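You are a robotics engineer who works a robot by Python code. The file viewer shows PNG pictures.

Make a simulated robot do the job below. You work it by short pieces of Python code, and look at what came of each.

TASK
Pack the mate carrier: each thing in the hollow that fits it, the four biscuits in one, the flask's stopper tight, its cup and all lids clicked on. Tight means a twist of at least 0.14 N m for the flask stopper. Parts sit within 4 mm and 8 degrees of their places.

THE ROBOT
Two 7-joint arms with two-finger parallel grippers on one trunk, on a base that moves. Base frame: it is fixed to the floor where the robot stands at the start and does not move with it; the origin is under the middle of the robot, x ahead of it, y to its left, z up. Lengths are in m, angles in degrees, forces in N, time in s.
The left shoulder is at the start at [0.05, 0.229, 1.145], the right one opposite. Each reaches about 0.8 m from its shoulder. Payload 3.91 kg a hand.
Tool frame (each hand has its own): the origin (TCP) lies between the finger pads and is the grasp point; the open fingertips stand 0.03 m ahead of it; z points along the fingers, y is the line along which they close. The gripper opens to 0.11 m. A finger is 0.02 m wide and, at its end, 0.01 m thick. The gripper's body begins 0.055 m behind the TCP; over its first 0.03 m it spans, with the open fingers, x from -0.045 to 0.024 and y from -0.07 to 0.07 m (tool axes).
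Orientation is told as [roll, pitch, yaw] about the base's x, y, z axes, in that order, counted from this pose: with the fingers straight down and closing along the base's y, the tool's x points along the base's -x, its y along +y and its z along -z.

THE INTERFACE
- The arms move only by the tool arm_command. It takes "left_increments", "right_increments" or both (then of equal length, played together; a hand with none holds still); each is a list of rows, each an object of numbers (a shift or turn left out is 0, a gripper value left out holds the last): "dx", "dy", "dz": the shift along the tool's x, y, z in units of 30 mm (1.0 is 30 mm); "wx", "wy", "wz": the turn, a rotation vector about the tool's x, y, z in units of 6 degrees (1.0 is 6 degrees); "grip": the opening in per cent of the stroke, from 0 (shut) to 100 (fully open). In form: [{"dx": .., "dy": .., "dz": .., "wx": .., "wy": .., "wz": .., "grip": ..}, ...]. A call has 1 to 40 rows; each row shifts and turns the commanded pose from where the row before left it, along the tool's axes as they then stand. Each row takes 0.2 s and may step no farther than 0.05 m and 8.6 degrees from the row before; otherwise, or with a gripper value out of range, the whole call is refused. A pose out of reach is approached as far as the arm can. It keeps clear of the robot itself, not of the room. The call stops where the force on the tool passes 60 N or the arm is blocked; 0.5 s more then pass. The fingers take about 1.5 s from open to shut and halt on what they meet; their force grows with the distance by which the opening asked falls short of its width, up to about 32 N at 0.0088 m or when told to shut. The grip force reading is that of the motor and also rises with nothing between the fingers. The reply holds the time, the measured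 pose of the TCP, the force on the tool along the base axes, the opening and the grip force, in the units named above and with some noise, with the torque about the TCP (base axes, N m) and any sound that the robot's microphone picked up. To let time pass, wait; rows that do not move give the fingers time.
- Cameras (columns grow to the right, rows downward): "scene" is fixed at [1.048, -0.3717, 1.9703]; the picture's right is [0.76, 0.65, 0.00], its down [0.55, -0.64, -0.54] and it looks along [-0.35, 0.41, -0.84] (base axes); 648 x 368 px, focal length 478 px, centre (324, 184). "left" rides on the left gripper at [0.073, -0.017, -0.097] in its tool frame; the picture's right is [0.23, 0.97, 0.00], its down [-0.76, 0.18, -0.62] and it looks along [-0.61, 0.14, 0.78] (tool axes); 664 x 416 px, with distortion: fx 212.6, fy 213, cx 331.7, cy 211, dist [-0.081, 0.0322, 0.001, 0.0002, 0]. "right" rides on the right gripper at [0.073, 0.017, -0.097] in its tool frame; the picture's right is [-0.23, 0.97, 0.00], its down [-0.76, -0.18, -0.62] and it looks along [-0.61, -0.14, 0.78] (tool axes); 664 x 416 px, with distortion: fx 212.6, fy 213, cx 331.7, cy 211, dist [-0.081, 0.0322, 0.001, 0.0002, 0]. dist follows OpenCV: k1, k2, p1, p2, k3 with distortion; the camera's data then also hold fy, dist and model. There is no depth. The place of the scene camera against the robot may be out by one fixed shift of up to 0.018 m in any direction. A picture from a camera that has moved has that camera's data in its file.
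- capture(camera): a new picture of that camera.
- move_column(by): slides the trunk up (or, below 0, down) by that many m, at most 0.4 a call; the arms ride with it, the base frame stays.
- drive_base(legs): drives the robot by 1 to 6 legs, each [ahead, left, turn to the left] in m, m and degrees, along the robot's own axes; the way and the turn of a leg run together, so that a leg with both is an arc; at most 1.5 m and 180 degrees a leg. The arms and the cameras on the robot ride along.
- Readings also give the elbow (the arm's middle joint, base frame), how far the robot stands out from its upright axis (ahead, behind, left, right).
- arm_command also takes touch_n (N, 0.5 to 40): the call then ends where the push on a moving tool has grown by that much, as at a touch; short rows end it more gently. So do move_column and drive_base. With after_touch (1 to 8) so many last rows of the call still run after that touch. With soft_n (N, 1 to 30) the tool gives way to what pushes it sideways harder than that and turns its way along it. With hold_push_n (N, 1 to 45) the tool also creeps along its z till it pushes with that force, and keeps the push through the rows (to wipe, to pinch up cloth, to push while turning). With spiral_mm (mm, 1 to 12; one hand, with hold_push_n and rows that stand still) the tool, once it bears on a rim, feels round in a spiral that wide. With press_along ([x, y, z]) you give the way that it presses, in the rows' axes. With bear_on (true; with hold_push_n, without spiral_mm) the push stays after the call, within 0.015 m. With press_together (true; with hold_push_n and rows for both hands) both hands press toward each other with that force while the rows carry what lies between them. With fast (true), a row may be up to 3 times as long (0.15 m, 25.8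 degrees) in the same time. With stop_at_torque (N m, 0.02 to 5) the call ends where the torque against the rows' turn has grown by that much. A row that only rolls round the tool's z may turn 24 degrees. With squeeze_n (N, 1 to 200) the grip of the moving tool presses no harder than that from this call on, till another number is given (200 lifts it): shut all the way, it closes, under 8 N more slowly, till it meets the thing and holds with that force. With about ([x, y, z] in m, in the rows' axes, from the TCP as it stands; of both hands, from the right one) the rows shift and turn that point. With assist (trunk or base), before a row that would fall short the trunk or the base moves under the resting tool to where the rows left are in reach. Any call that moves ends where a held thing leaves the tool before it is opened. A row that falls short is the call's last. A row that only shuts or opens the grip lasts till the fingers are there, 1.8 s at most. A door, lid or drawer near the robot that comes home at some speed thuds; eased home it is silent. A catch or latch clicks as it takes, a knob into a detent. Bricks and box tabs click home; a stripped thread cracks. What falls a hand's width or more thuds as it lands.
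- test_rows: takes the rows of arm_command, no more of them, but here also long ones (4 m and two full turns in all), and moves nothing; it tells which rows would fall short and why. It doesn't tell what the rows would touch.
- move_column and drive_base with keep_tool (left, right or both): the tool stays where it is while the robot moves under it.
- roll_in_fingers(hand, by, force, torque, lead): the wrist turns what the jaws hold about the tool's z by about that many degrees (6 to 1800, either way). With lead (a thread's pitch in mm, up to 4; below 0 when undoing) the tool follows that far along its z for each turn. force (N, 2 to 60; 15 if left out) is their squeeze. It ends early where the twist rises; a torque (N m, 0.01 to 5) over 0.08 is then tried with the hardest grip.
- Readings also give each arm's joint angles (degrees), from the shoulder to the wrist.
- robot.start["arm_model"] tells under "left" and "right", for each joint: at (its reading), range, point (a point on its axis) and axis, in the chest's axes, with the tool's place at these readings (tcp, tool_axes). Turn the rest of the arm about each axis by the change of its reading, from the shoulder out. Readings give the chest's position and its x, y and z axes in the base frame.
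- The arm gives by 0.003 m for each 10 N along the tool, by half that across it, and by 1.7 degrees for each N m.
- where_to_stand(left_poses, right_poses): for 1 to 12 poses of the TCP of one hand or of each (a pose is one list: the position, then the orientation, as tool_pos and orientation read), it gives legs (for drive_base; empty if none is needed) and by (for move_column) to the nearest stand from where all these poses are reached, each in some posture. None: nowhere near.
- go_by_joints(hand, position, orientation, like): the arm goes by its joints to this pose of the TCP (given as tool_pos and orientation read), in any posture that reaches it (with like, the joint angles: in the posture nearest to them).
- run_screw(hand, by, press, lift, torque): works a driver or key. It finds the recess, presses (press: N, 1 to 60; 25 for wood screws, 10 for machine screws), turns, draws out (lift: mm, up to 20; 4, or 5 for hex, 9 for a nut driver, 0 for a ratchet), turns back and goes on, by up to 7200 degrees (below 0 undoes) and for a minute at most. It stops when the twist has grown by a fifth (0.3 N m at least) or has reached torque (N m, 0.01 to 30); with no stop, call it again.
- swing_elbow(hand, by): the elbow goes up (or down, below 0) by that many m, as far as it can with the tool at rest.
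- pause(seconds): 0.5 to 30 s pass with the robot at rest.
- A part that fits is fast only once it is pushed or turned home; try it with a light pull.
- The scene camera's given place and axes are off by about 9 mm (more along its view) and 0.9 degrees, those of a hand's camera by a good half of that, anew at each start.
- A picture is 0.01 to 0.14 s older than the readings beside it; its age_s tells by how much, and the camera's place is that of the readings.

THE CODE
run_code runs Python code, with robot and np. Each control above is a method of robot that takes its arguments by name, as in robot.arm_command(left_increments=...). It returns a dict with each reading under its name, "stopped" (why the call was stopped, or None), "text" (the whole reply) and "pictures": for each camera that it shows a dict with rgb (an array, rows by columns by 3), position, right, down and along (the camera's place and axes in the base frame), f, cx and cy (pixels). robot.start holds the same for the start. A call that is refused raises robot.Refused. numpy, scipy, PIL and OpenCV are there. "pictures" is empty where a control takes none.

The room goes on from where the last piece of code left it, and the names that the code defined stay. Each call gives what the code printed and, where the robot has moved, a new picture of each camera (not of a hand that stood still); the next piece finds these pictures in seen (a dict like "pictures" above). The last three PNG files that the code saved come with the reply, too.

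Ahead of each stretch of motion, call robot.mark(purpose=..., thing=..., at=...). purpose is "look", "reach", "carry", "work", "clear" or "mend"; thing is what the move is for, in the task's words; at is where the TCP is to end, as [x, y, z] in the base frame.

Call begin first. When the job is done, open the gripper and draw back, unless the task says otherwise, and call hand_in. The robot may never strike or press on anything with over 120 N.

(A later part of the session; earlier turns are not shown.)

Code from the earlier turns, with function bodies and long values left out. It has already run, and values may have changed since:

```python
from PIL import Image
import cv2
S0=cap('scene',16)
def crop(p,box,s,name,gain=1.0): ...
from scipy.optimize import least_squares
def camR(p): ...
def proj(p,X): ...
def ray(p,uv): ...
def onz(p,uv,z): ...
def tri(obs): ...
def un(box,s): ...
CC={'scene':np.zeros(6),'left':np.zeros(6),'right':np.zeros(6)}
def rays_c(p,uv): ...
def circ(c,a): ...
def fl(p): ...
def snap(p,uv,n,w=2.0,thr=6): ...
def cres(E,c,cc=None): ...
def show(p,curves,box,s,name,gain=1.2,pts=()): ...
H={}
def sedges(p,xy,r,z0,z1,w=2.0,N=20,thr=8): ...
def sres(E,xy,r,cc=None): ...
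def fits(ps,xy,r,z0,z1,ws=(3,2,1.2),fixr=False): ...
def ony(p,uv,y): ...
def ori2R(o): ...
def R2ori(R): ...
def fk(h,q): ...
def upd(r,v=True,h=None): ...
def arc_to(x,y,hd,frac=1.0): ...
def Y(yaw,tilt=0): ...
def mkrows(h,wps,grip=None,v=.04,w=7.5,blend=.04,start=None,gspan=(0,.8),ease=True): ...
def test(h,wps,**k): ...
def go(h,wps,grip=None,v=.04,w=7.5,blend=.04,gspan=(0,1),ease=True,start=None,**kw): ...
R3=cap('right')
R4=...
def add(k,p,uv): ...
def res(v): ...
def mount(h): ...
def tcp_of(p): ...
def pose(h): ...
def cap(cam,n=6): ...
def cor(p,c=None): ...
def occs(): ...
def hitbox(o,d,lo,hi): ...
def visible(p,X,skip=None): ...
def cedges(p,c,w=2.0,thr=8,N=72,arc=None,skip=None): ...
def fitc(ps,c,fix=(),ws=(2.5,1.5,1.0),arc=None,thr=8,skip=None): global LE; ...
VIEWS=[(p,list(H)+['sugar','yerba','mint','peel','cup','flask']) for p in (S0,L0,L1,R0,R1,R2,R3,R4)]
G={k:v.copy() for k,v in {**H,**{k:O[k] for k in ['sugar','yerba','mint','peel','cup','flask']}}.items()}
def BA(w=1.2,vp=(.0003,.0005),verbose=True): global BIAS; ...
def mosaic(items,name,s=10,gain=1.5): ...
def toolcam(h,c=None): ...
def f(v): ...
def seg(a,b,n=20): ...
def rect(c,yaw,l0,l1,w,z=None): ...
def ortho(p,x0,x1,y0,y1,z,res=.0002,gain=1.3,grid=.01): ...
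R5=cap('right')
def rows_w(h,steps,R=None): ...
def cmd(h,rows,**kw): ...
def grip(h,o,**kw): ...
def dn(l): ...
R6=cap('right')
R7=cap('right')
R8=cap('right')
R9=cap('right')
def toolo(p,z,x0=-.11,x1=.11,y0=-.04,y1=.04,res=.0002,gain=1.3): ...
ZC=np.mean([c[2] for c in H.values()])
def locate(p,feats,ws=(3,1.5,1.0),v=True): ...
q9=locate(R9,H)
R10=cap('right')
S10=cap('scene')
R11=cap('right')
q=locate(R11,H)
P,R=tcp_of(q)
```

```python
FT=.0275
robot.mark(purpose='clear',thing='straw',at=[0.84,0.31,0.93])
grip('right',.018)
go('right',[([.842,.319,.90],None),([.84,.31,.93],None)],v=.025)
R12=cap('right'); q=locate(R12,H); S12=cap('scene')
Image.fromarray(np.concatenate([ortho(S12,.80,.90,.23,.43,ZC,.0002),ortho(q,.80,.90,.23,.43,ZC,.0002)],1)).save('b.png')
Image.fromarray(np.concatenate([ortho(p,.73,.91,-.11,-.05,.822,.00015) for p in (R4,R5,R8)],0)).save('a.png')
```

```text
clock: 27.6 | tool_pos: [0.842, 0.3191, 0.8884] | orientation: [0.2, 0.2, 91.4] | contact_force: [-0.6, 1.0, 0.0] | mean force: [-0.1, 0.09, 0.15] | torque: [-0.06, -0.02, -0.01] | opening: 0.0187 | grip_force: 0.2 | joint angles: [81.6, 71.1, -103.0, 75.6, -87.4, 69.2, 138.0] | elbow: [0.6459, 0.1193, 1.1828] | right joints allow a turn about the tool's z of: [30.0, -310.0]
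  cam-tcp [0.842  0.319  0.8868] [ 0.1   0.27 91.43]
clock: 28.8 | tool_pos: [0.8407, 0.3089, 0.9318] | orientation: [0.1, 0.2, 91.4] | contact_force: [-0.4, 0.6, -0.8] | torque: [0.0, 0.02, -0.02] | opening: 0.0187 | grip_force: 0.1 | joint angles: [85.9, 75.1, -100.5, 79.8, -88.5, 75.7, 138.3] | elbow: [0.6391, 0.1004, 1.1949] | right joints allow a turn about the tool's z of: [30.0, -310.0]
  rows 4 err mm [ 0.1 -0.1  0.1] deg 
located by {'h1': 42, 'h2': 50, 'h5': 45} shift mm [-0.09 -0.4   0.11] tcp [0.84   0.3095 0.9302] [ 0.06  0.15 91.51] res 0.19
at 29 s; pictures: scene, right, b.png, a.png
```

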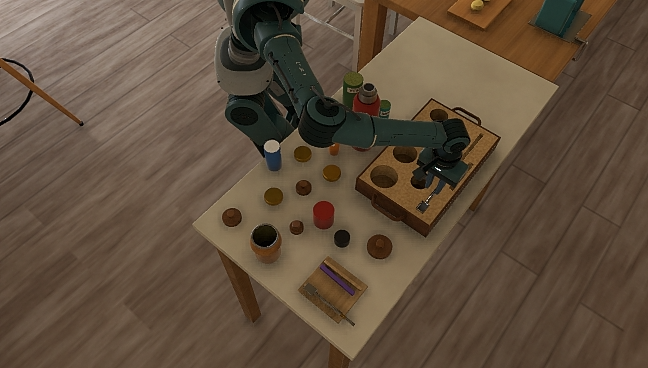

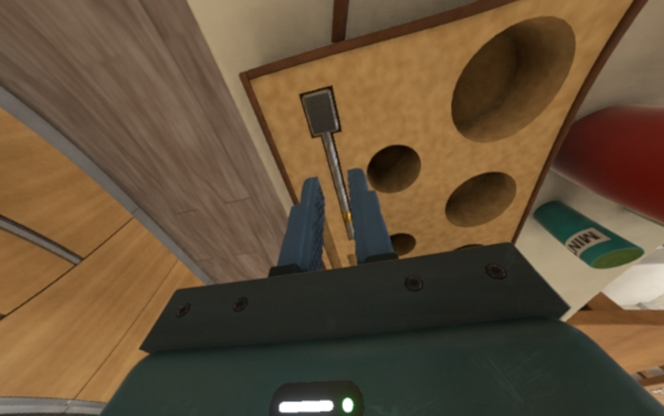

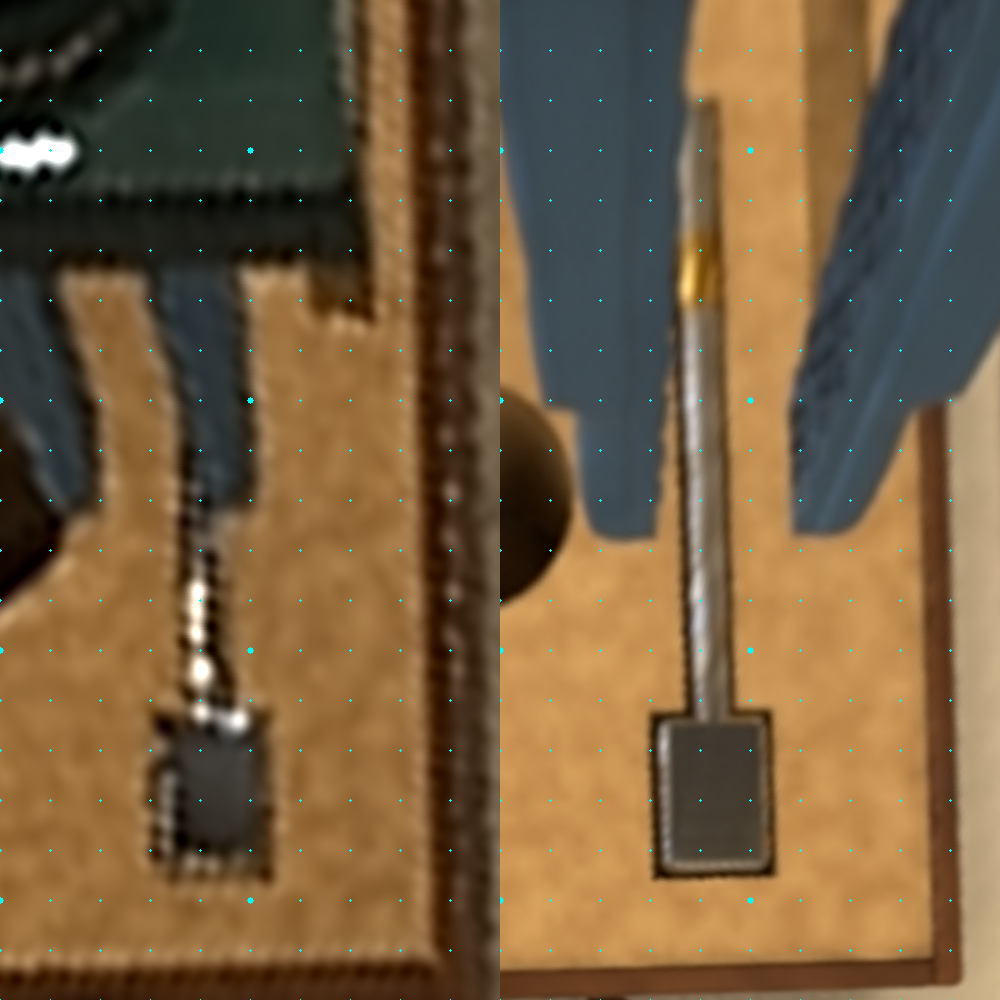

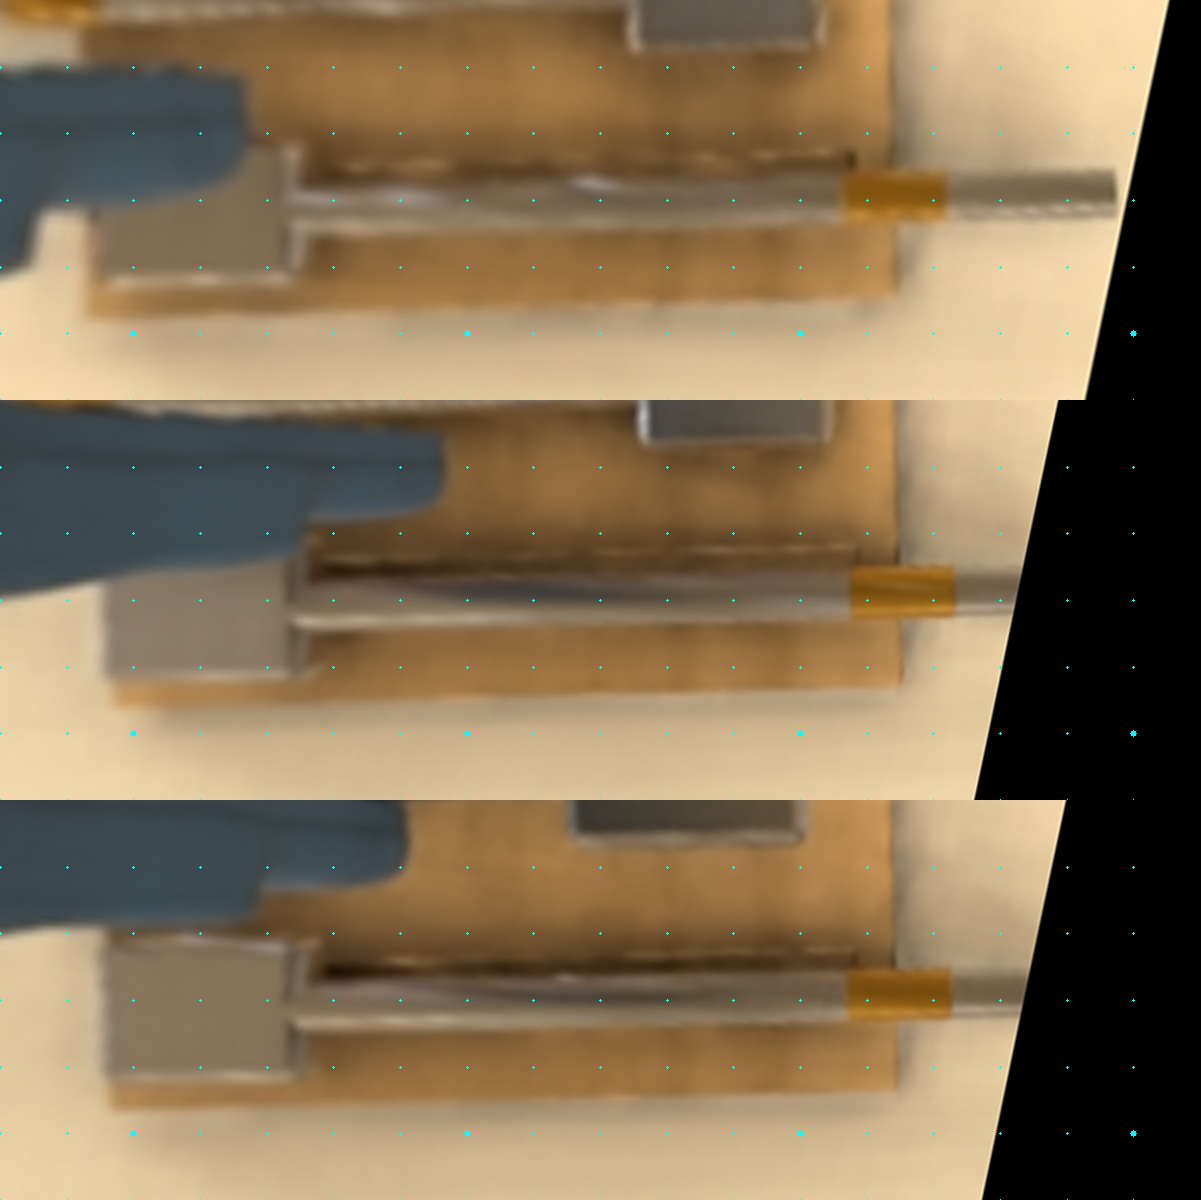

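```python
VIEWS.append((R12,list(H)))
robot.mark(purpose='reach',thing='straw',at=[0.760,-0.081,0.847])
W=[([.765,-.06,.925],Y(-184)),([.760,-.081,.868],Y(-178.7))]
go('right',W,grip=.036)
R13=cap('right')
def ledges(p,a,b,w=2.,N=25,thr=6,vis=True):
    q=cor(p); a=np.array(a,float);b=np.array(b,float); X=seg(a,b,N)
    if vis: X=X[visible(p,X)]
    if len(X)<3: return np.zeros((0,2))
    uv=proj(q,X); t=proj(q,X+(b-a)*1e-3)-uv; t/=np.linalg.norm(t,axis=1)[:,None]; n=np.stack([t[:,1],-t[:,0]],1)
    e,ok,gm=snap(p,uv,n,w,thr); return e[ok]
def onzs(p,uv,z):
    q=cor(p); d=rays_c(q,uv)@camR(q); return q['position']+d*((z-q['position'][2])/d[:,2])[:,None]
def lfit(p,a,b,w=3.,**k):
    """edge near the horizontal segment a-b; returns refined ends"""
    a=np.array(a,float);b=np.array(b,float)
    for ww in (w,1.2):
        X=onzs(p,ledges(p,a,b,ww,**k),a[2]); L=np.linalg.norm(b-a); u=(b-a)/L; n=np.array([-u[1],u[0],0]); t=(X-a)@u/L; o=(X-a)@n
        s=least_squares(lambda v:(v[0]*(1-t)+v[1]*t-o)*1000,[np.median(o)]*2,loss='cauchy',f_scale=.2,x_scale=.001); a=a+s.x[0]*n; b=b+s.x[1]*n
    return a,b
def board(p):
    z=.809; A=lfit(p,[.81,.0215,z],[.855,.0226,z]); B=lfit(p,[.81,-.0975,z],[.86,-.0962,z]); C=lfit(p,[.8615,.015,z],[.8635,-.07,z])
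    wd=(A[0][1]+A[1][1]-B[0][1]-B[1][1])/2; o=cor(p)['position']; k=.1195/wd
    c=o[:2]+k*(np.array([(C[0][0]+C[1][0])/2,(A[0][1]+A[1][1]+B[0][1]+B[1][1])/4])-o[:2])
    return np.r_[c,o[2]-k*(o[2]-z)],np.degrees(np.arctan2(C[1][0]-C[0][0],.085)).round(2)
for p in (R4,R5,R6,R7,R8,R13): b,a=board(p); print(b,a,tcp_of(p)[0]-b)
Image.fromarray(np.concatenate([ortho(p,.73,.91,-.11,-.05,.823,.00015) for p in (R8,R13)],0)).save('a.png')
```

```text
clock: 32.4 | tool_pos: [0.7591, -0.0809, 0.8679] | orientation: [-0.2, 0.2, -178.8] | contact_force: [1.0, -0.1, -0.7] | torque: [0.02, -0.01, 0.01] | opening: 0.0354 | grip_force: 0.1 | joint angles: [91.1, 113.0, -121.0, 66.3, -77.2, 62.5, -5.7] | elbow: [0.4937, -0.0413, 1.1915] | right joints allow a turn about the tool's z of: [180.0, -160.0]
  rows 16 err mm [-1.2  0.9 -0.7] deg [ 0.21 -0.15 -0.2 ]
[ 0.8614 -0.0375  0.809 ] 1.71 [-0.0633 -0.0094  0.1191]
[ 0.8627 -0.037   0.8093] 1.68 [-0.0713 -0.0089  0.0495]
[ 0.8627 -0.0381  0.809 ] 1.64 [-0.0719 -0.0096  0.0287]
[ 0.8626 -0.0373  0.8103] 1.49 [-0.0715 -0.0099  0.0295]
[ 0.8622 -0.0374  0.8085] 1.59 [-0.0714 -0.0103  0.0593]
[ 0.8632 -0.0369  0.8094] 1.3 [-0.1044 -0.0432  0.0578]
at 32 s; pictures: scene, right, a.png
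```

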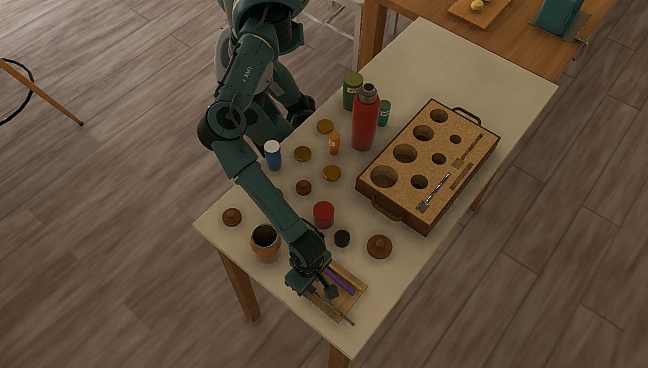

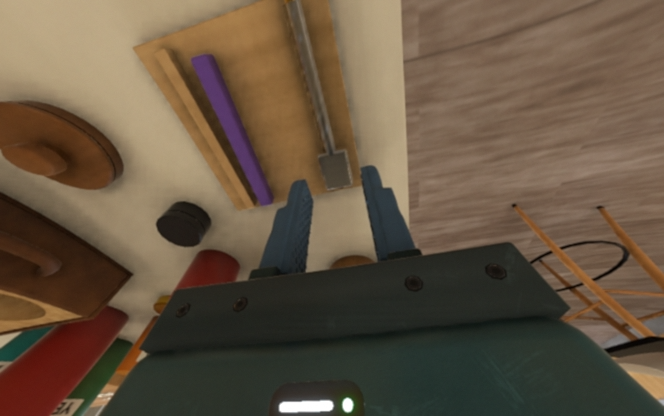

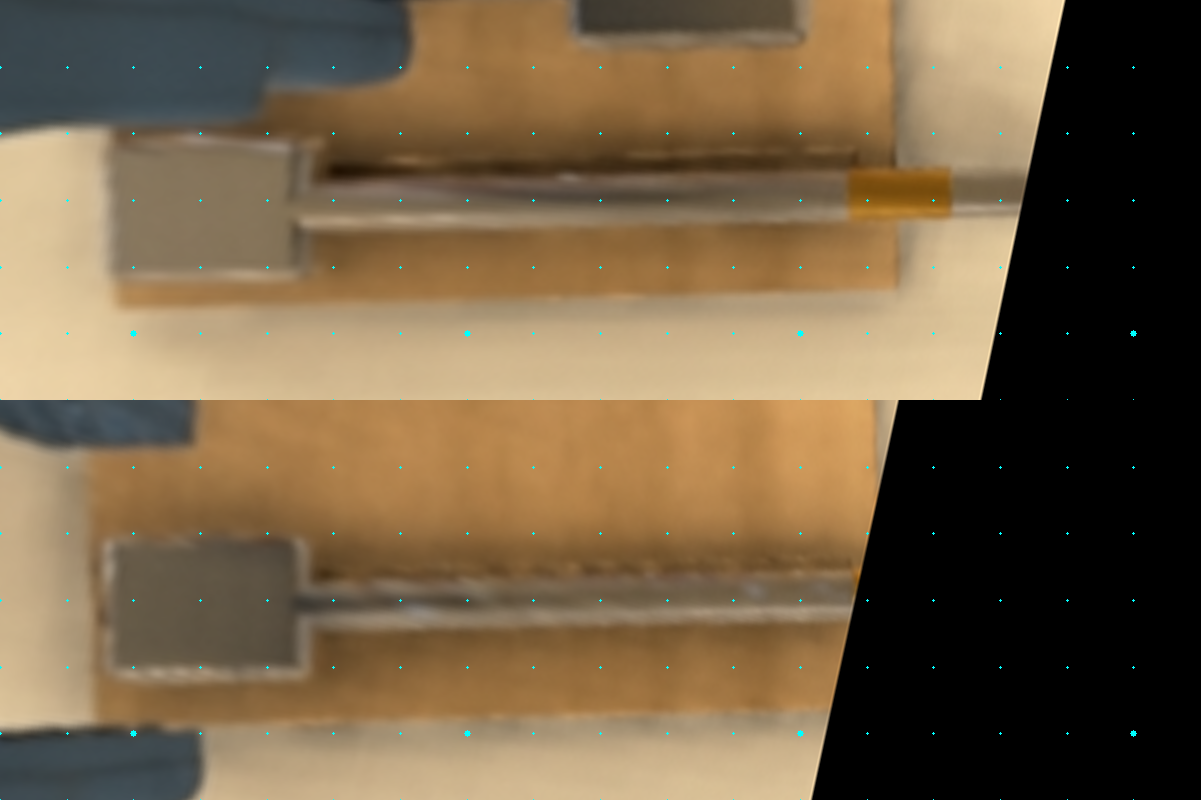

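```python
P,R=pose('right')
go('right',[(P+[.003,-.0012,-.021],None)],v=.015)
R14=cap('right'); b,a=board(R14); print(tcp_of(R14)[0]-b)
Image.fromarray(toolo(R14,.0235,-.03,.11,-.03,.03,.00015)).save('a.png')
```

```text
clock: 33.6 | tool_pos: [0.7607, -0.0828, 0.8464] | orientation: [-0.2, 0.2, -178.9] | contact_force: [0.3, 0.2, 0.4] | torque: [0.01, 0.0, 0.05] | opening: 0.0354 | grip_force: 0.0 | joint angles: [93.9, 110.2, -128.2, 62.5, -73.5, 59.0, -7.8] | elbow: [0.503, -0.035, 1.1823] | right joints allow a turn about the tool's z of: [180.0, -160.0]
  rows 4 err mm [-0.8 -2.2 -0.8] deg 
[-0.1011 -0.0452  0.0366]
at 34 s; pictures: scene, right, a.png
```

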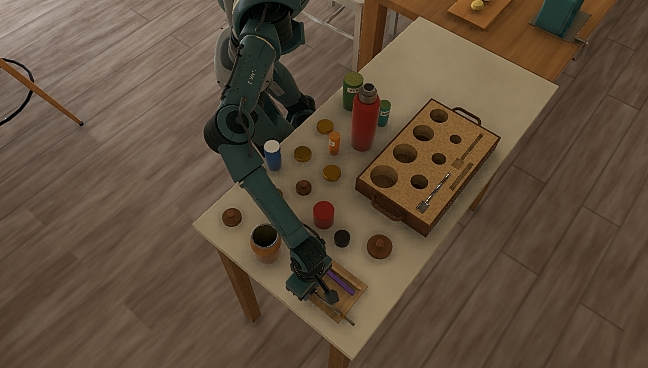

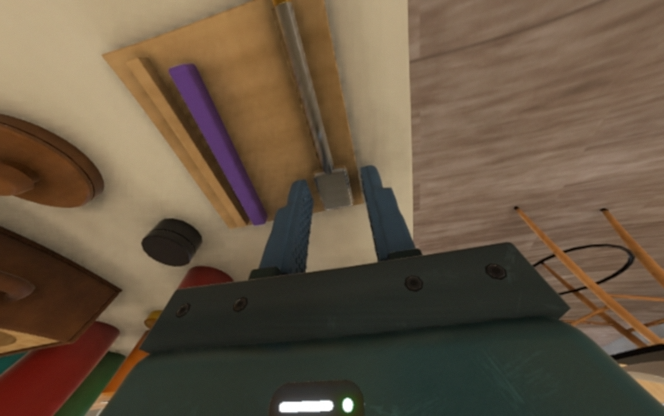

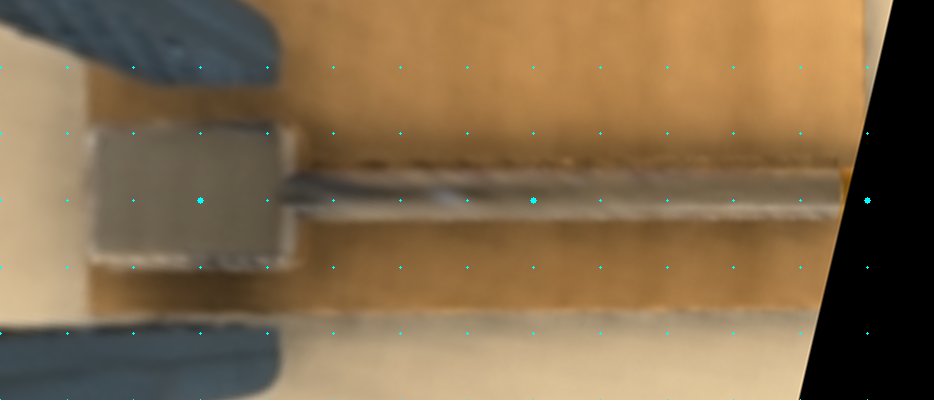

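```python
rw=rows_w('right',[[0,.0008,0]]); rw[0]['grip']=25.
cmd('right',rw+[{'grip':0}],squeeze_n=28)
R15=cap('right')
robot.mark(purpose='carry',thing='straw',at=[0.8375,0.452,0.888])
P,R=pose('right')
go('right',[(P+[0,0,.03],None)],v=.02)
R16=cap('right')
Image.fromarray(np.concatenate([toolo(p,.0235,-.03,.11,-.03,.03,.00015) for p in (R15,R16)],0)).save('a.png')
W=[([.77,-.06,.93],Y(-175)),([.8375,.43,.93],Y(-92)),([.8375,.452,.902],Y(-88.55))]
test('right',W)
```

```text
clock: 34.8 | tool_pos: [0.7607, -0.0825, 0.8465] | orientation: [-0.2, 0.2, -178.9] | contact_force: [-0.5, 0.2, 0.2] | torque: [-0.01, 0.02, 0.03] | opening: 0.0208 | grip_force: 25.0 | joint angles: [93.8, 110.3, -128.0, 62.8, -73.6, 58.9, -7.6] | elbow: [0.5006, -0.0345, 1.184] | right joints allow a turn about the tool's z of: [180.0, -160.0]
  cam-tcp [ 0.7613 -0.0825  0.8455] [  -0.19    0.19 -178.97]
clock: 36.1 | tool_pos: [0.761, -0.0811, 0.8768] | orientation: [-0.2, 0.2, -178.9] | contact_force: [-0.5, 0.1, 0.3] | torque: [0.05, -0.01, 0.03] | opening: 0.0208 | grip_force: 25.1 | joint angles: [89.2, 112.8, -118.6, 66.1, -76.6, 63.4, -5.9] | elbow: [0.4915, -0.0406, 1.1975] | right joints allow a turn about the tool's z of: [180.0, -160.0]
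  rows 4 err mm [-0.9 -0.  -0.3] deg 
18 every row is in reach
at 36 s; pictures: scene, right, a.png
```

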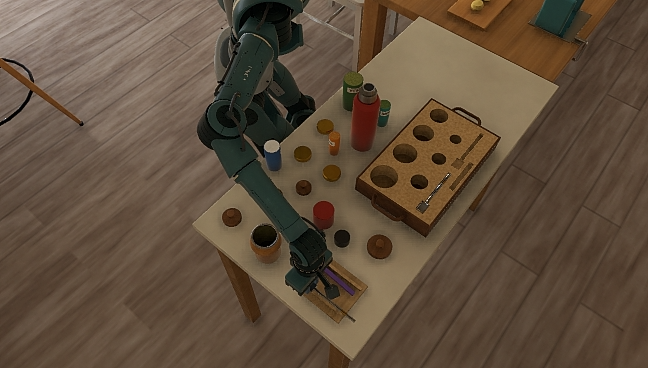

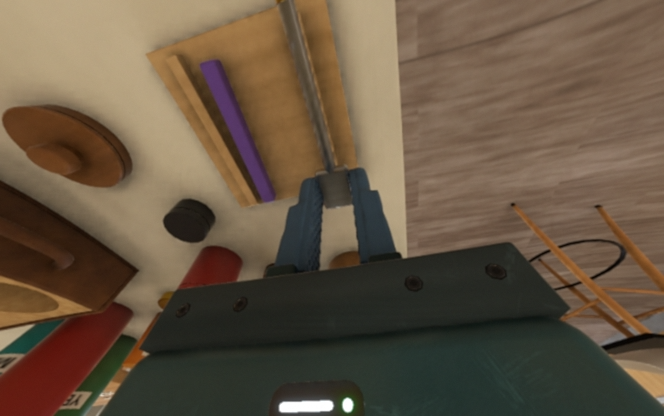

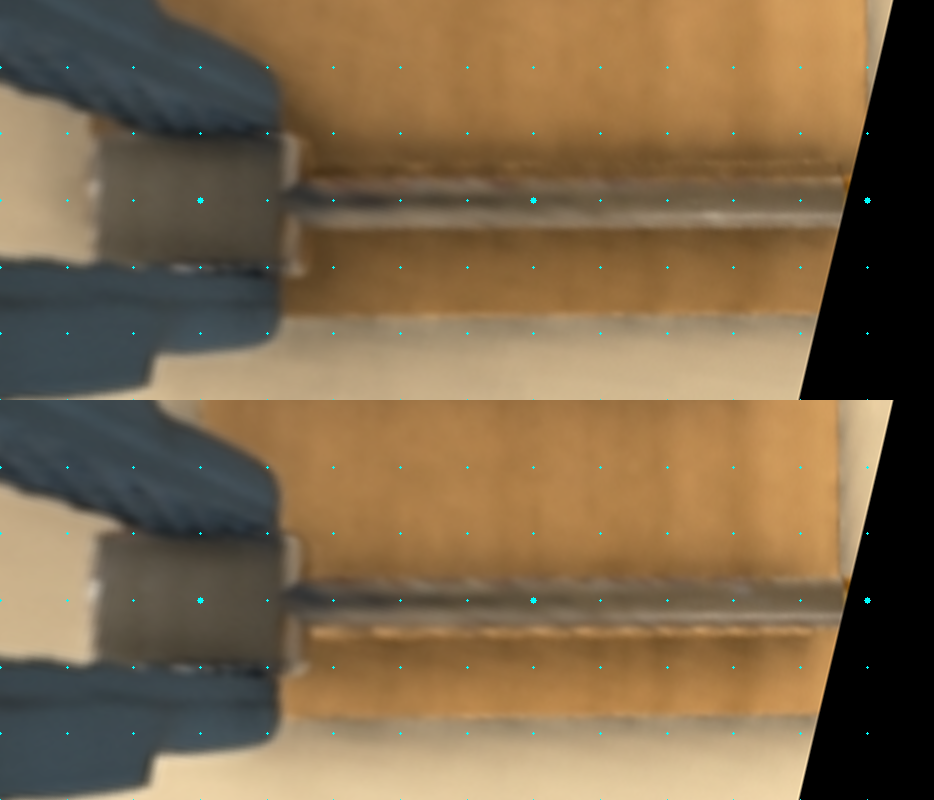

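```python
W=[([.77,-.06,.93],Y(-175)),([.8375,.43,.93],Y(-92)),([.8374,.4517,.900],Y(-88.55))]
go('right',W,blend=.03)
R17=cap('right');S17=cap('scene'); VIEWS.append((R17,list(H)))
BA(2.5,vp=(.0006,.0005),verbose=False);BA(1.2,vp=(.0006,.0005))
for k in H: H[k]=G[k].copy()
ZC=np.mean([c[2] for c in H.values()])
tc=toolcam('right'); print(least_squares(f,[0,0,.03,.01,0],x_scale=.001).x*1000)
q=locate(R17,H); P,R=tcp_of(q)
Image.fromarray(np.concatenate([ortho(S0,.80,.90,.42,.62,ZC,.0002),ortho(q,.80,.90,.42,.62,ZC,.0002),ortho(q,.80,.90,.42,.62,P[2]-.0245,.0002)],1)).save('b.png')
```

```text
clock: 40.2 | tool_pos: [0.8393, 0.4519, 0.9006] | orientation: [0.0, -0.1, -88.6] | contact_force: [0.3, 0.5, 0.5] | torque: [0.0, 0.01, -0.02] | opening: 0.0208 | grip_force: 25.0 | joint angles: [81.9, 52.0, -99.3, 64.3, -87.9, 73.7, -33.8] | elbow: [0.6685, 0.2192, 1.1733] | right joints allow a turn about the tool's z of: [200.0, -130.0]
  rows 18 err mm [ 2.5  0.5 -0.5] deg [-0.09 -0.18 -0.07]
scene [-3.75 15.48 14.12] [-0.29   0.462 -0.401] [2.26 2.76 2.51 1.8  1.72 1.01]
left [-1.37  0.46 -0.67] [ 0.089 -0.362 -0.115] [0.73 1.66 2.01 1.48 1.09 1.02]
right [-1.91 -1.71 -2.74] [-0.266 -0.138  0.004] [0.34 1.57 1.96 0.91 0.74 0.76]
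bias [-0.1166 -0.2491 -0.2959] med 0.08913345194408184
[[-0.01  0.02  0.01 -0.01  0.01 -0.01]
 [-0.23 -0.24 -0.42  0.11 -0.07 -0.02]
 [ 0.18  0.26  0.41 -0.1   0.02  0.  ]
 [ 0.08  0.21  0.8  -0.2  -0.05 -0.16]
 [ 0.36  0.8  -0.62 -0.28  0.46 -0.37]
 [ 0.21 -0.03  0.19  0.    0.05 -0.06]
 [-0.11 -0.15 -0.45  0.16 -0.27  0.36]
 [-0.22 -0.25 -0.15  0.06 -0.07  0.07]
 [ 0.17 -0.83  0.05  0.19 -0.04  0.15]
 [-0.01 -0.35  0.01  0.08 -0.04 -0.06]
 [-0.55  0.54  0.11 -0.05 -0.07  0.06]]
h1 [0.7082 0.2816 0.8594 0.0383] [0.27 0.26 2.51 0.14]
h2 [0.7053 0.3838 0.8595 0.0348] [0.28 0.28 2.51 0.17]
h3 [0.7028 0.4787 0.8595 0.0312] [0.34 0.3  2.51 0.15]
h4 [0.7004 0.564  0.8594 0.0277] [0.41 0.37 2.51 0.35]
h5 [0.7909 0.3311 0.8594 0.0242] [0.28 0.29 2.51 0.15]
h6 [0.7882 0.431  0.8594 0.0207] [0.33 0.31 2.51 0.2 ]
h7 [0.7857 0.5211 0.8594 0.0172] [0.37 0.34 2.51 0.13]
sugar [0.4258 0.136  0.8927 0.0215] [0.33 0.36 2.5  0.15]
yerba [0.4459 0.4665 0.9169 0.0295] [0.35 0.34 2.5  0.17]
mint [0.5631 0.4713 0.8852 0.0184] [0.36 0.32 2.51 0.21]
peel [0.5245 0.288  0.879  0.0155] [0.3  0.3  2.5  0.18]
cup [0.6523 0.0934 0.8559 0.0281] [0.34 0.34 2.52 0.24]
flask [0.5653 0.3707 1.0382 0.0132] [0.32 0.3  2.5  0.18]
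[ 0.3174  0.1743 27.445   9.559   0.9901]
located by {'h2': 35, 'h3': 60, 'h6': 31, 'h7': 60} shift mm [-0.67 -0.38  0.27] tcp [0.8392 0.4519 0.8997] [  0.18  -0.09 -88.62] res 0.17
at 40 s; pictures: scene, right, b.png
```

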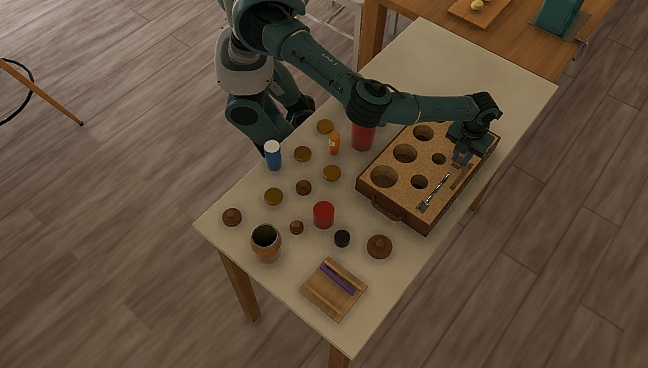

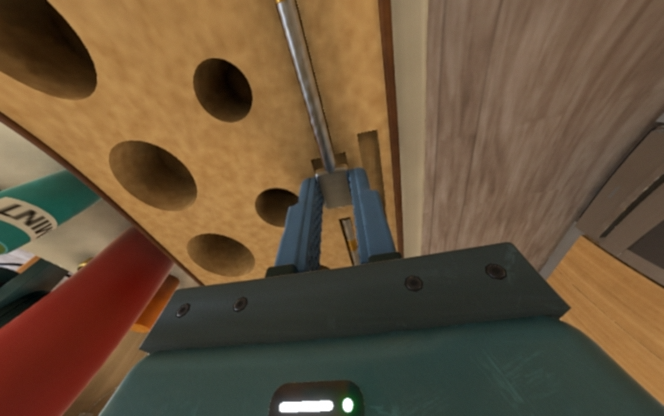

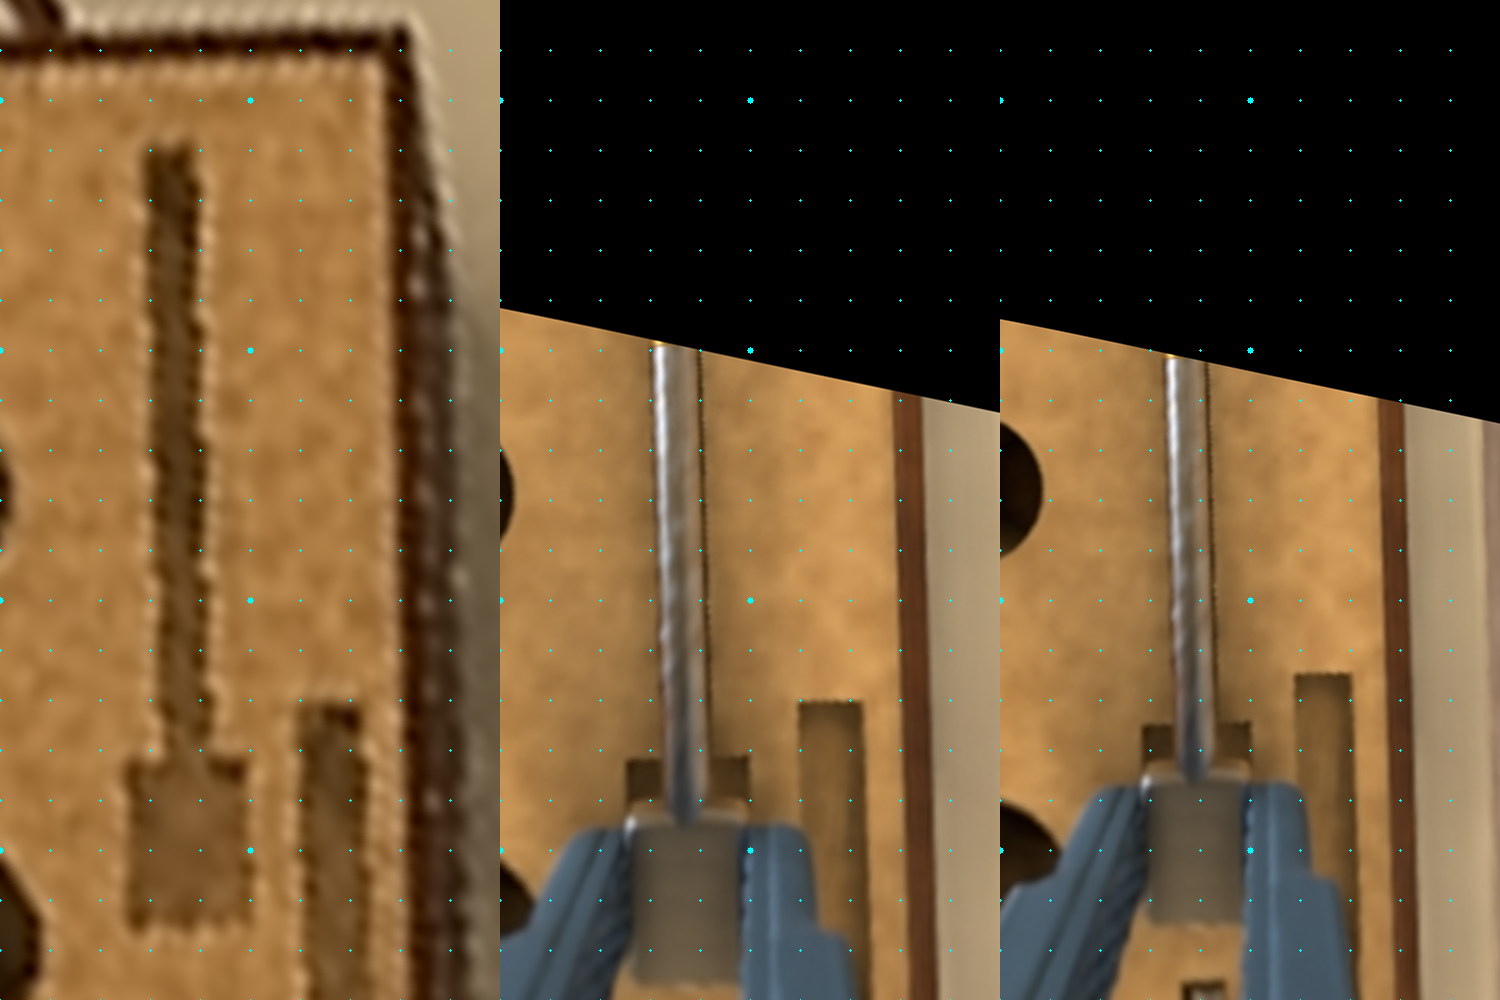

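```python
T=np.array([.8377,.4519])
r=cmd('right',rows_w('right',[[-.001,0,-.004],[-.0005,0,-.003],[0,0,-.0015]]))
R18=cap('right'); q=locate(R18,H); P,R=tcp_of(q); d=T-P[:2]; print(d)
r=cmd('right',rows_w('right',[[d[0],d[1],-.0005]]+dn([1]*7+[-1.0])),touch_n=2.5,after_touch=1)
R19=cap('right'); q=locate(R19,H);S19=cap('scene')
Image.fromarray(np.concatenate([ortho(S19,.80,.90,.42,.62,ZC,.0002),ortho(q,.80,.90,.42,.62,ZC,.0002)],1)).save('b.png')
```

```text
clock: 41.2 | tool_pos: [0.8377, 0.4514, 0.8913] | orientation: [0.0, -0.2, -88.6] | contact_force: [-0.4, -0.5, -1.2] | torque: [-0.03, -0.02, 0.0] | opening: 0.0208 | grip_force: 24.9 | joint angles: [80.9, 51.7, -99.4, 64.1, -88.0, 72.8, -33.7] | elbow: [0.6672, 0.2232, 1.1693] | right joints allow a turn about the tool's z of: [200.0, -130.0]
  cam-tcp [0.8373 0.4518 0.8907] [  0.06  -0.11 -88.61]
located by {'h2': 30, 'h3': 60, 'h6': 27, 'h7': 60} shift mm [0.01 0.52 0.57] tcp [0.8373 0.4523 0.8913] [  0.07  -0.11 -88.59] res 0.19
[ 0.0004 -0.0004]
clock: 43.7 | tool_pos: [0.8381, 0.4519, 0.8888] | orientation: [0.0, -0.2, -88.6] | contact_force: [0.2, -0.1, -0.3] | torque: [0.0, -0.02, -0.01] | opening: 0.0211 | grip_force: 24.7 | joint angles: [80.5, 51.6, -99.4, 63.9, -88.1, 72.4, -33.7] | elbow: [0.6683, 0.2225, 1.1682] | right joints allow a turn about the tool's z of: [200.0, -130.0] | a touch in row 8; it went on from row 9
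  cam-tcp [0.8369 0.451  0.8874] [  0.06  -0.19 -88.58]
located by {'h2': 28, 'h3': 59, 'h6': 26, 'h7': 60} shift mm [0.14 1.08 0.39] tcp [0.8371 0.4521 0.8878] [  0.07  -0.18 -88.57] res 0.2
at 44 s; pictures: scene, right, b.png
```

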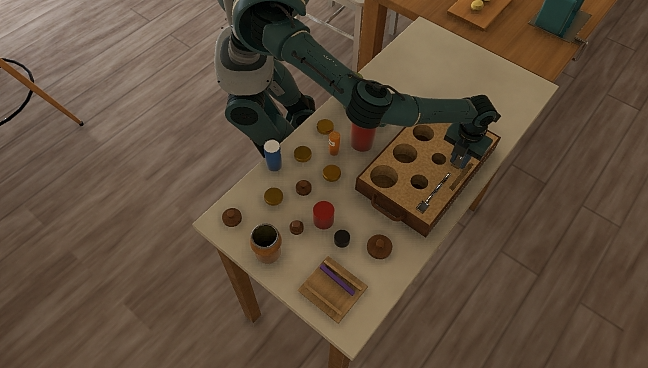

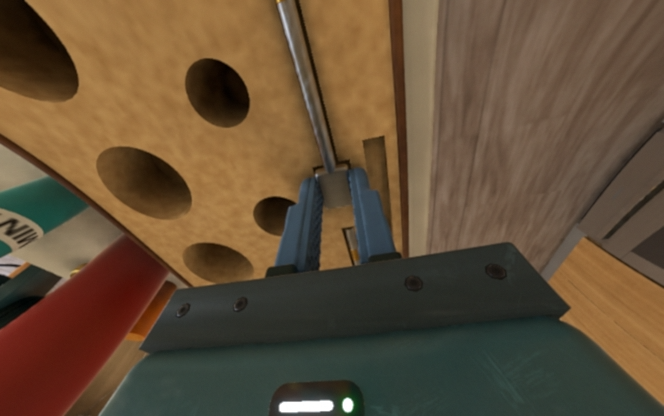

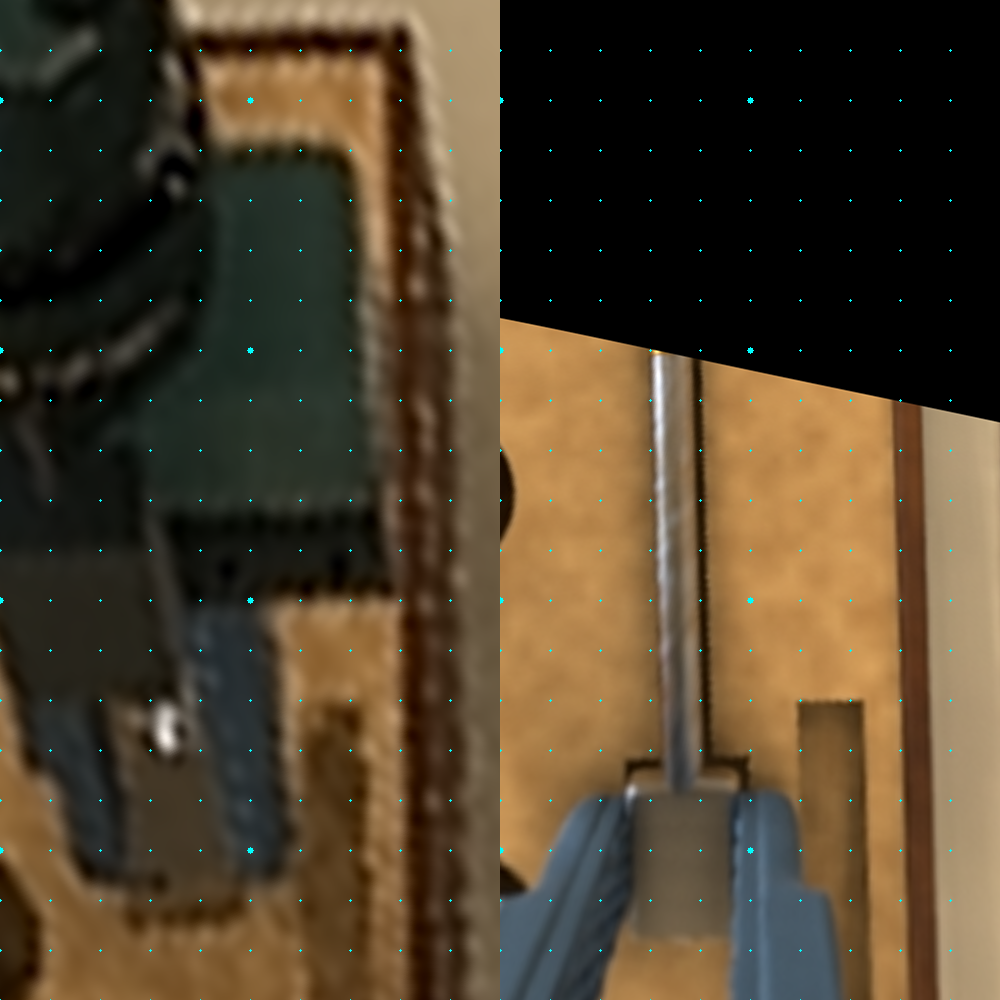

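```python
robot.mark(purpose='clear',thing='straw',at=[0.838,0.44,0.93])
grip('right',.028)
P,R=pose('right')
go('right',[(P+[0,0,.012],None),([.838,.445,.93],None)],v=.025)
R20=cap('right'); q=locate(R20,H); S20=cap('scene'); VIEWS.append((R20,list(H)))
Image.fromarray(np.concatenate([ortho(S20,.80,.90,.42,.62,ZC,.0002),ortho(q,.80,.90,.42,.62,ZC,.0002)],1)).save('b.png')
def shifted(p,d):
    q=dict(p); q['position']=p['position']+np.array(d); return q
B0=np.array([.8626,-.0373,.809])
Image.fromarray(np.concatenate([ortho(shifted(p,B0-board(p)[0]),.72,.87,-.035,.015,.819,.0001) for p in (R4,R8,R13)],0)).save('a.png')
```

```text
clock: 44.3 | tool_pos: [0.8382, 0.4518, 0.889] | orientation: [0.0, -0.2, -88.6] | contact_force: [0.7, 0.2, 0.1] | mean force: [0.12, -0.1, -0.17] | torque: [-0.01, -0.01, -0.01] | opening: 0.0278 | grip_force: 0.0 | joint angles: [80.5, 51.6, -99.3, 63.9, -88.1, 72.5, -33.7] | elbow: [0.6683, 0.2225, 1.1682] | right joints allow a turn about the tool's z of: [200.0, -130.0]
  cam-tcp [0.837  0.4508 0.8876] [  0.06  -0.19 -88.59]
clock: 45.5 | tool_pos: [0.8382, 0.4458, 0.933] | orientation: [0.0, -0.1, -88.6] | contact_force: [0.7, -0.6, 0.1] | torque: [-0.03, -0.01, 0.03] | opening: 0.0278 | grip_force: 0.1 | joint angles: [84.9, 54.5, -98.2, 67.8, -88.3, 77.5, -33.0] | elbow: [0.6687, 0.2085, 1.1867] | right joints allow a turn about the tool's z of: [200.0, -130.0]
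  rows 4 err mm [-0.3 -0.3  1.5] deg 
located by {'h2': 54, 'h3': 60, 'h4': 13, 'h6': 35, 'h7': 60} shift mm [ 0.5   1.33 -0.23] tcp [0.8383 0.446  0.9313] [  0.12  -0.1  -88.56] res 0.22
at 45 s; pictures: scene, right, b.png, a.png
```

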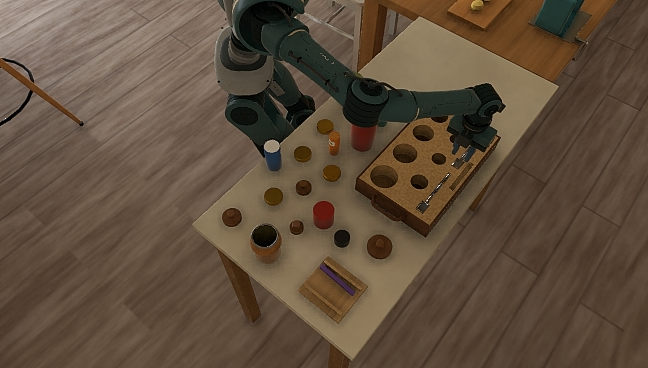

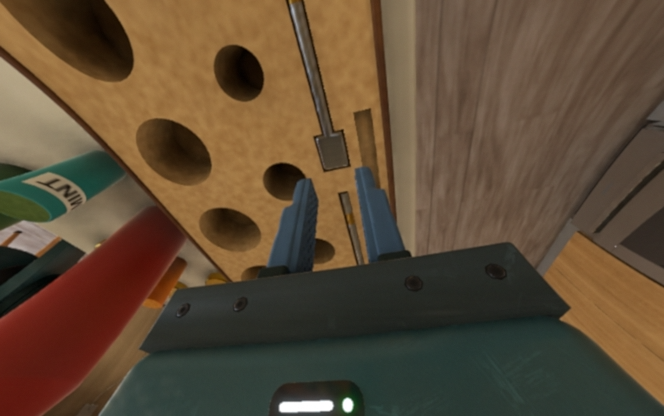

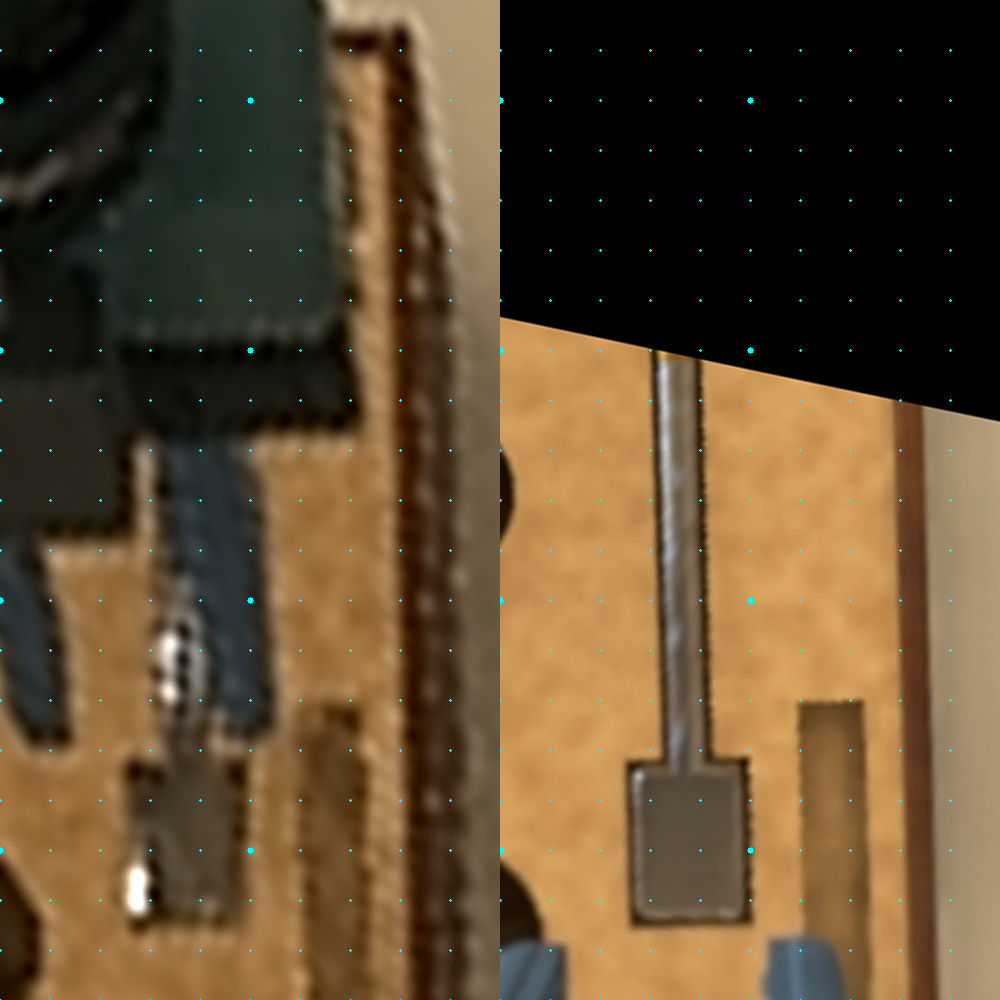

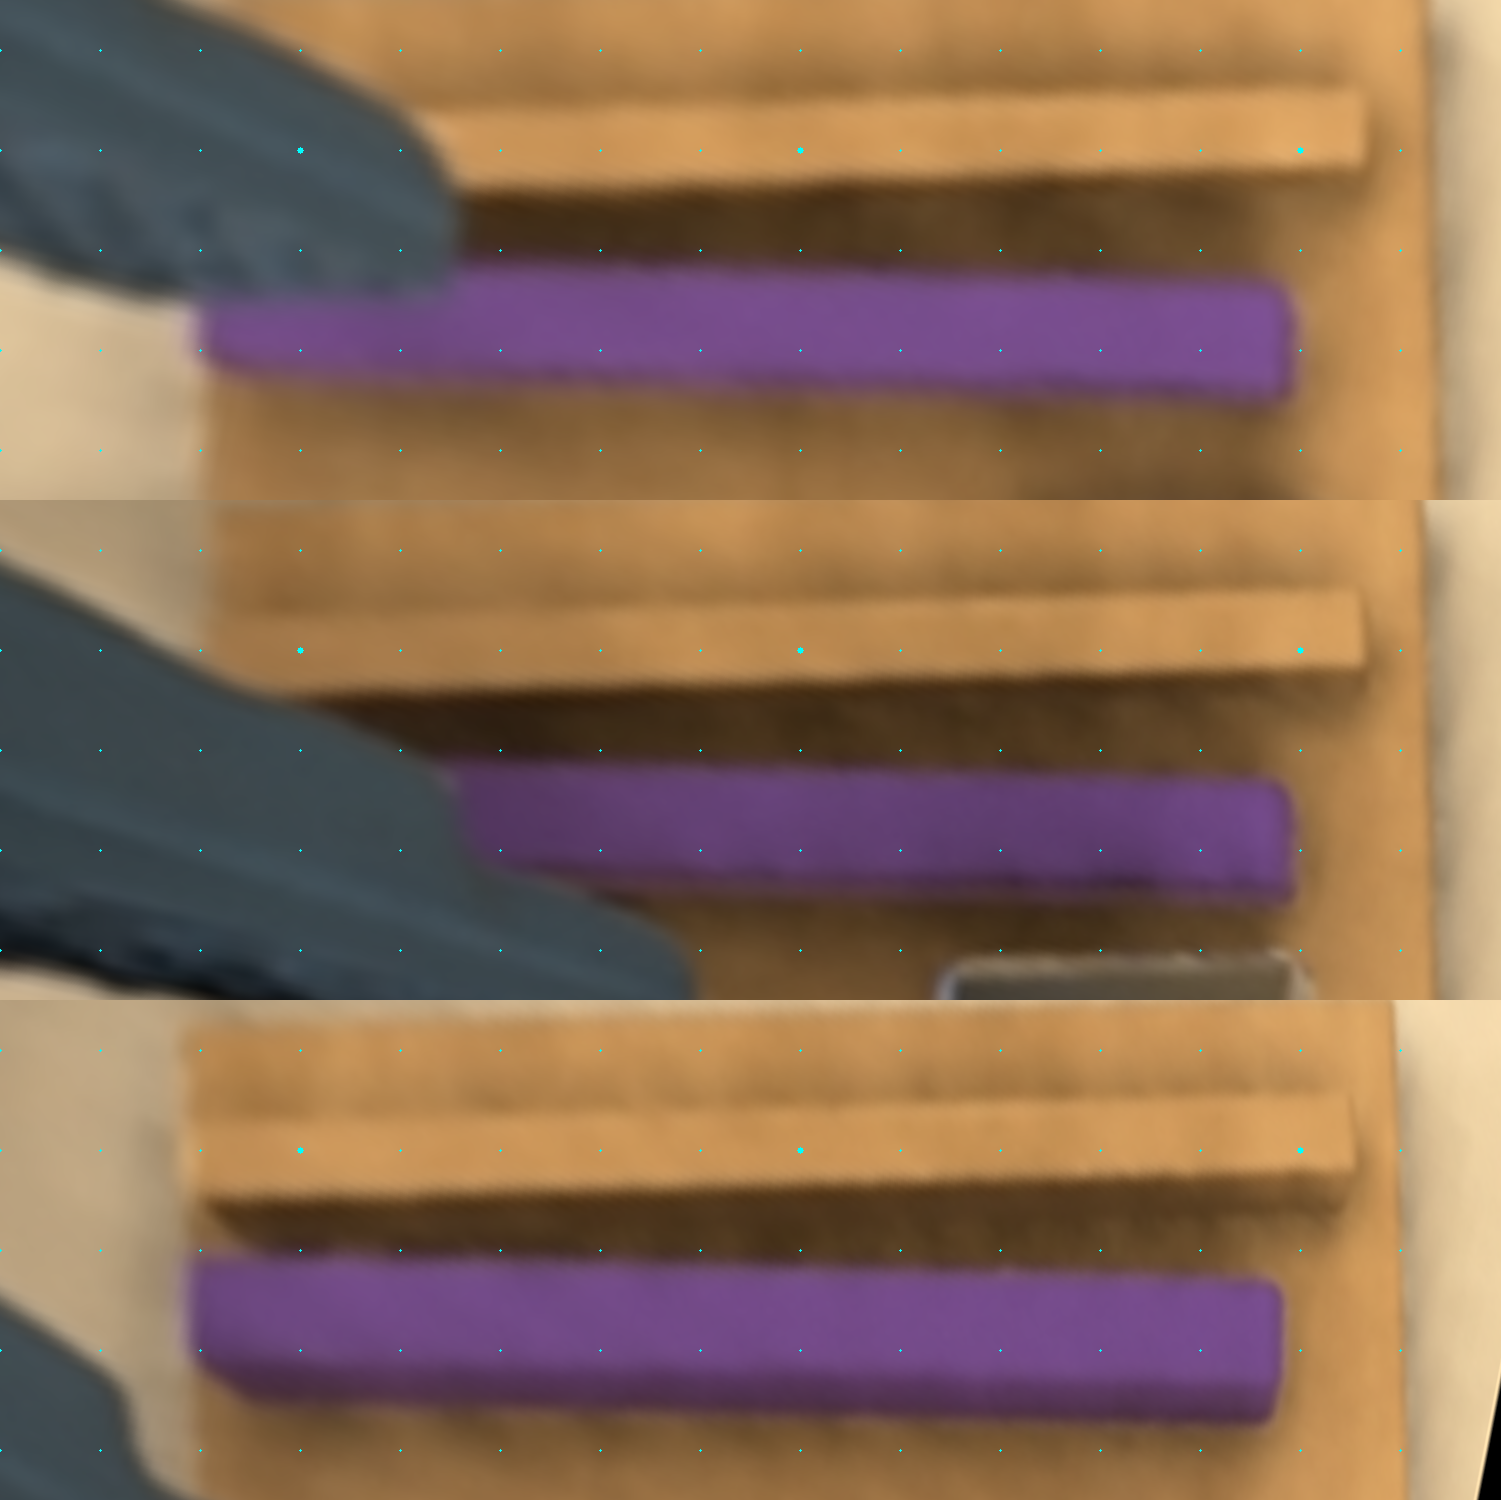

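```python
robot.mark(purpose='reach',thing='purple stick',at=[0.794,-0.018,0.847])
W=[([.80,.0,.925],Y(-177)),([.794,-.018,.858],Y(-181.3))]
go('right',W,grip=.002)
R21=cap('right');S21=cap('scene'); b,a=board(R21); print(b,a,tcp_of(R21)[0]-b+B0)
Image.fromarray(ortho(shifted(R21,B0-b),.72,.87,-.045,.015,.819,.0001)).save('a.png')
crop(S21,(345,90,510,245),8,'b.png',1.4)
```

```text
clock: 49.0 | tool_pos: [0.7941, -0.0176, 0.858] | orientation: [0.1, 0.0, 178.2] | contact_force: [0.2, 0.1, 0.3] | torque: [-0.03, 0.0, 0.01] | opening: 0.0 | grip_force: 18.8 | joint angles: [80.4, 103.0, -118.1, 67.5, -71.5, 56.9, 5.2] | elbow: [0.5365, -0.0146, 1.209] | right joints allow a turn about the tool's z of: [170.0, -170.0]
  rows 16 err mm [-2.1  0.6 -2. ] deg [-0.05  0.02 -0.39]
[ 0.8615 -0.0368  0.8088] 1.44 [ 0.793  -0.0179  0.8562]
at 49 s; pictures: scene, right, a.png, b.png
```

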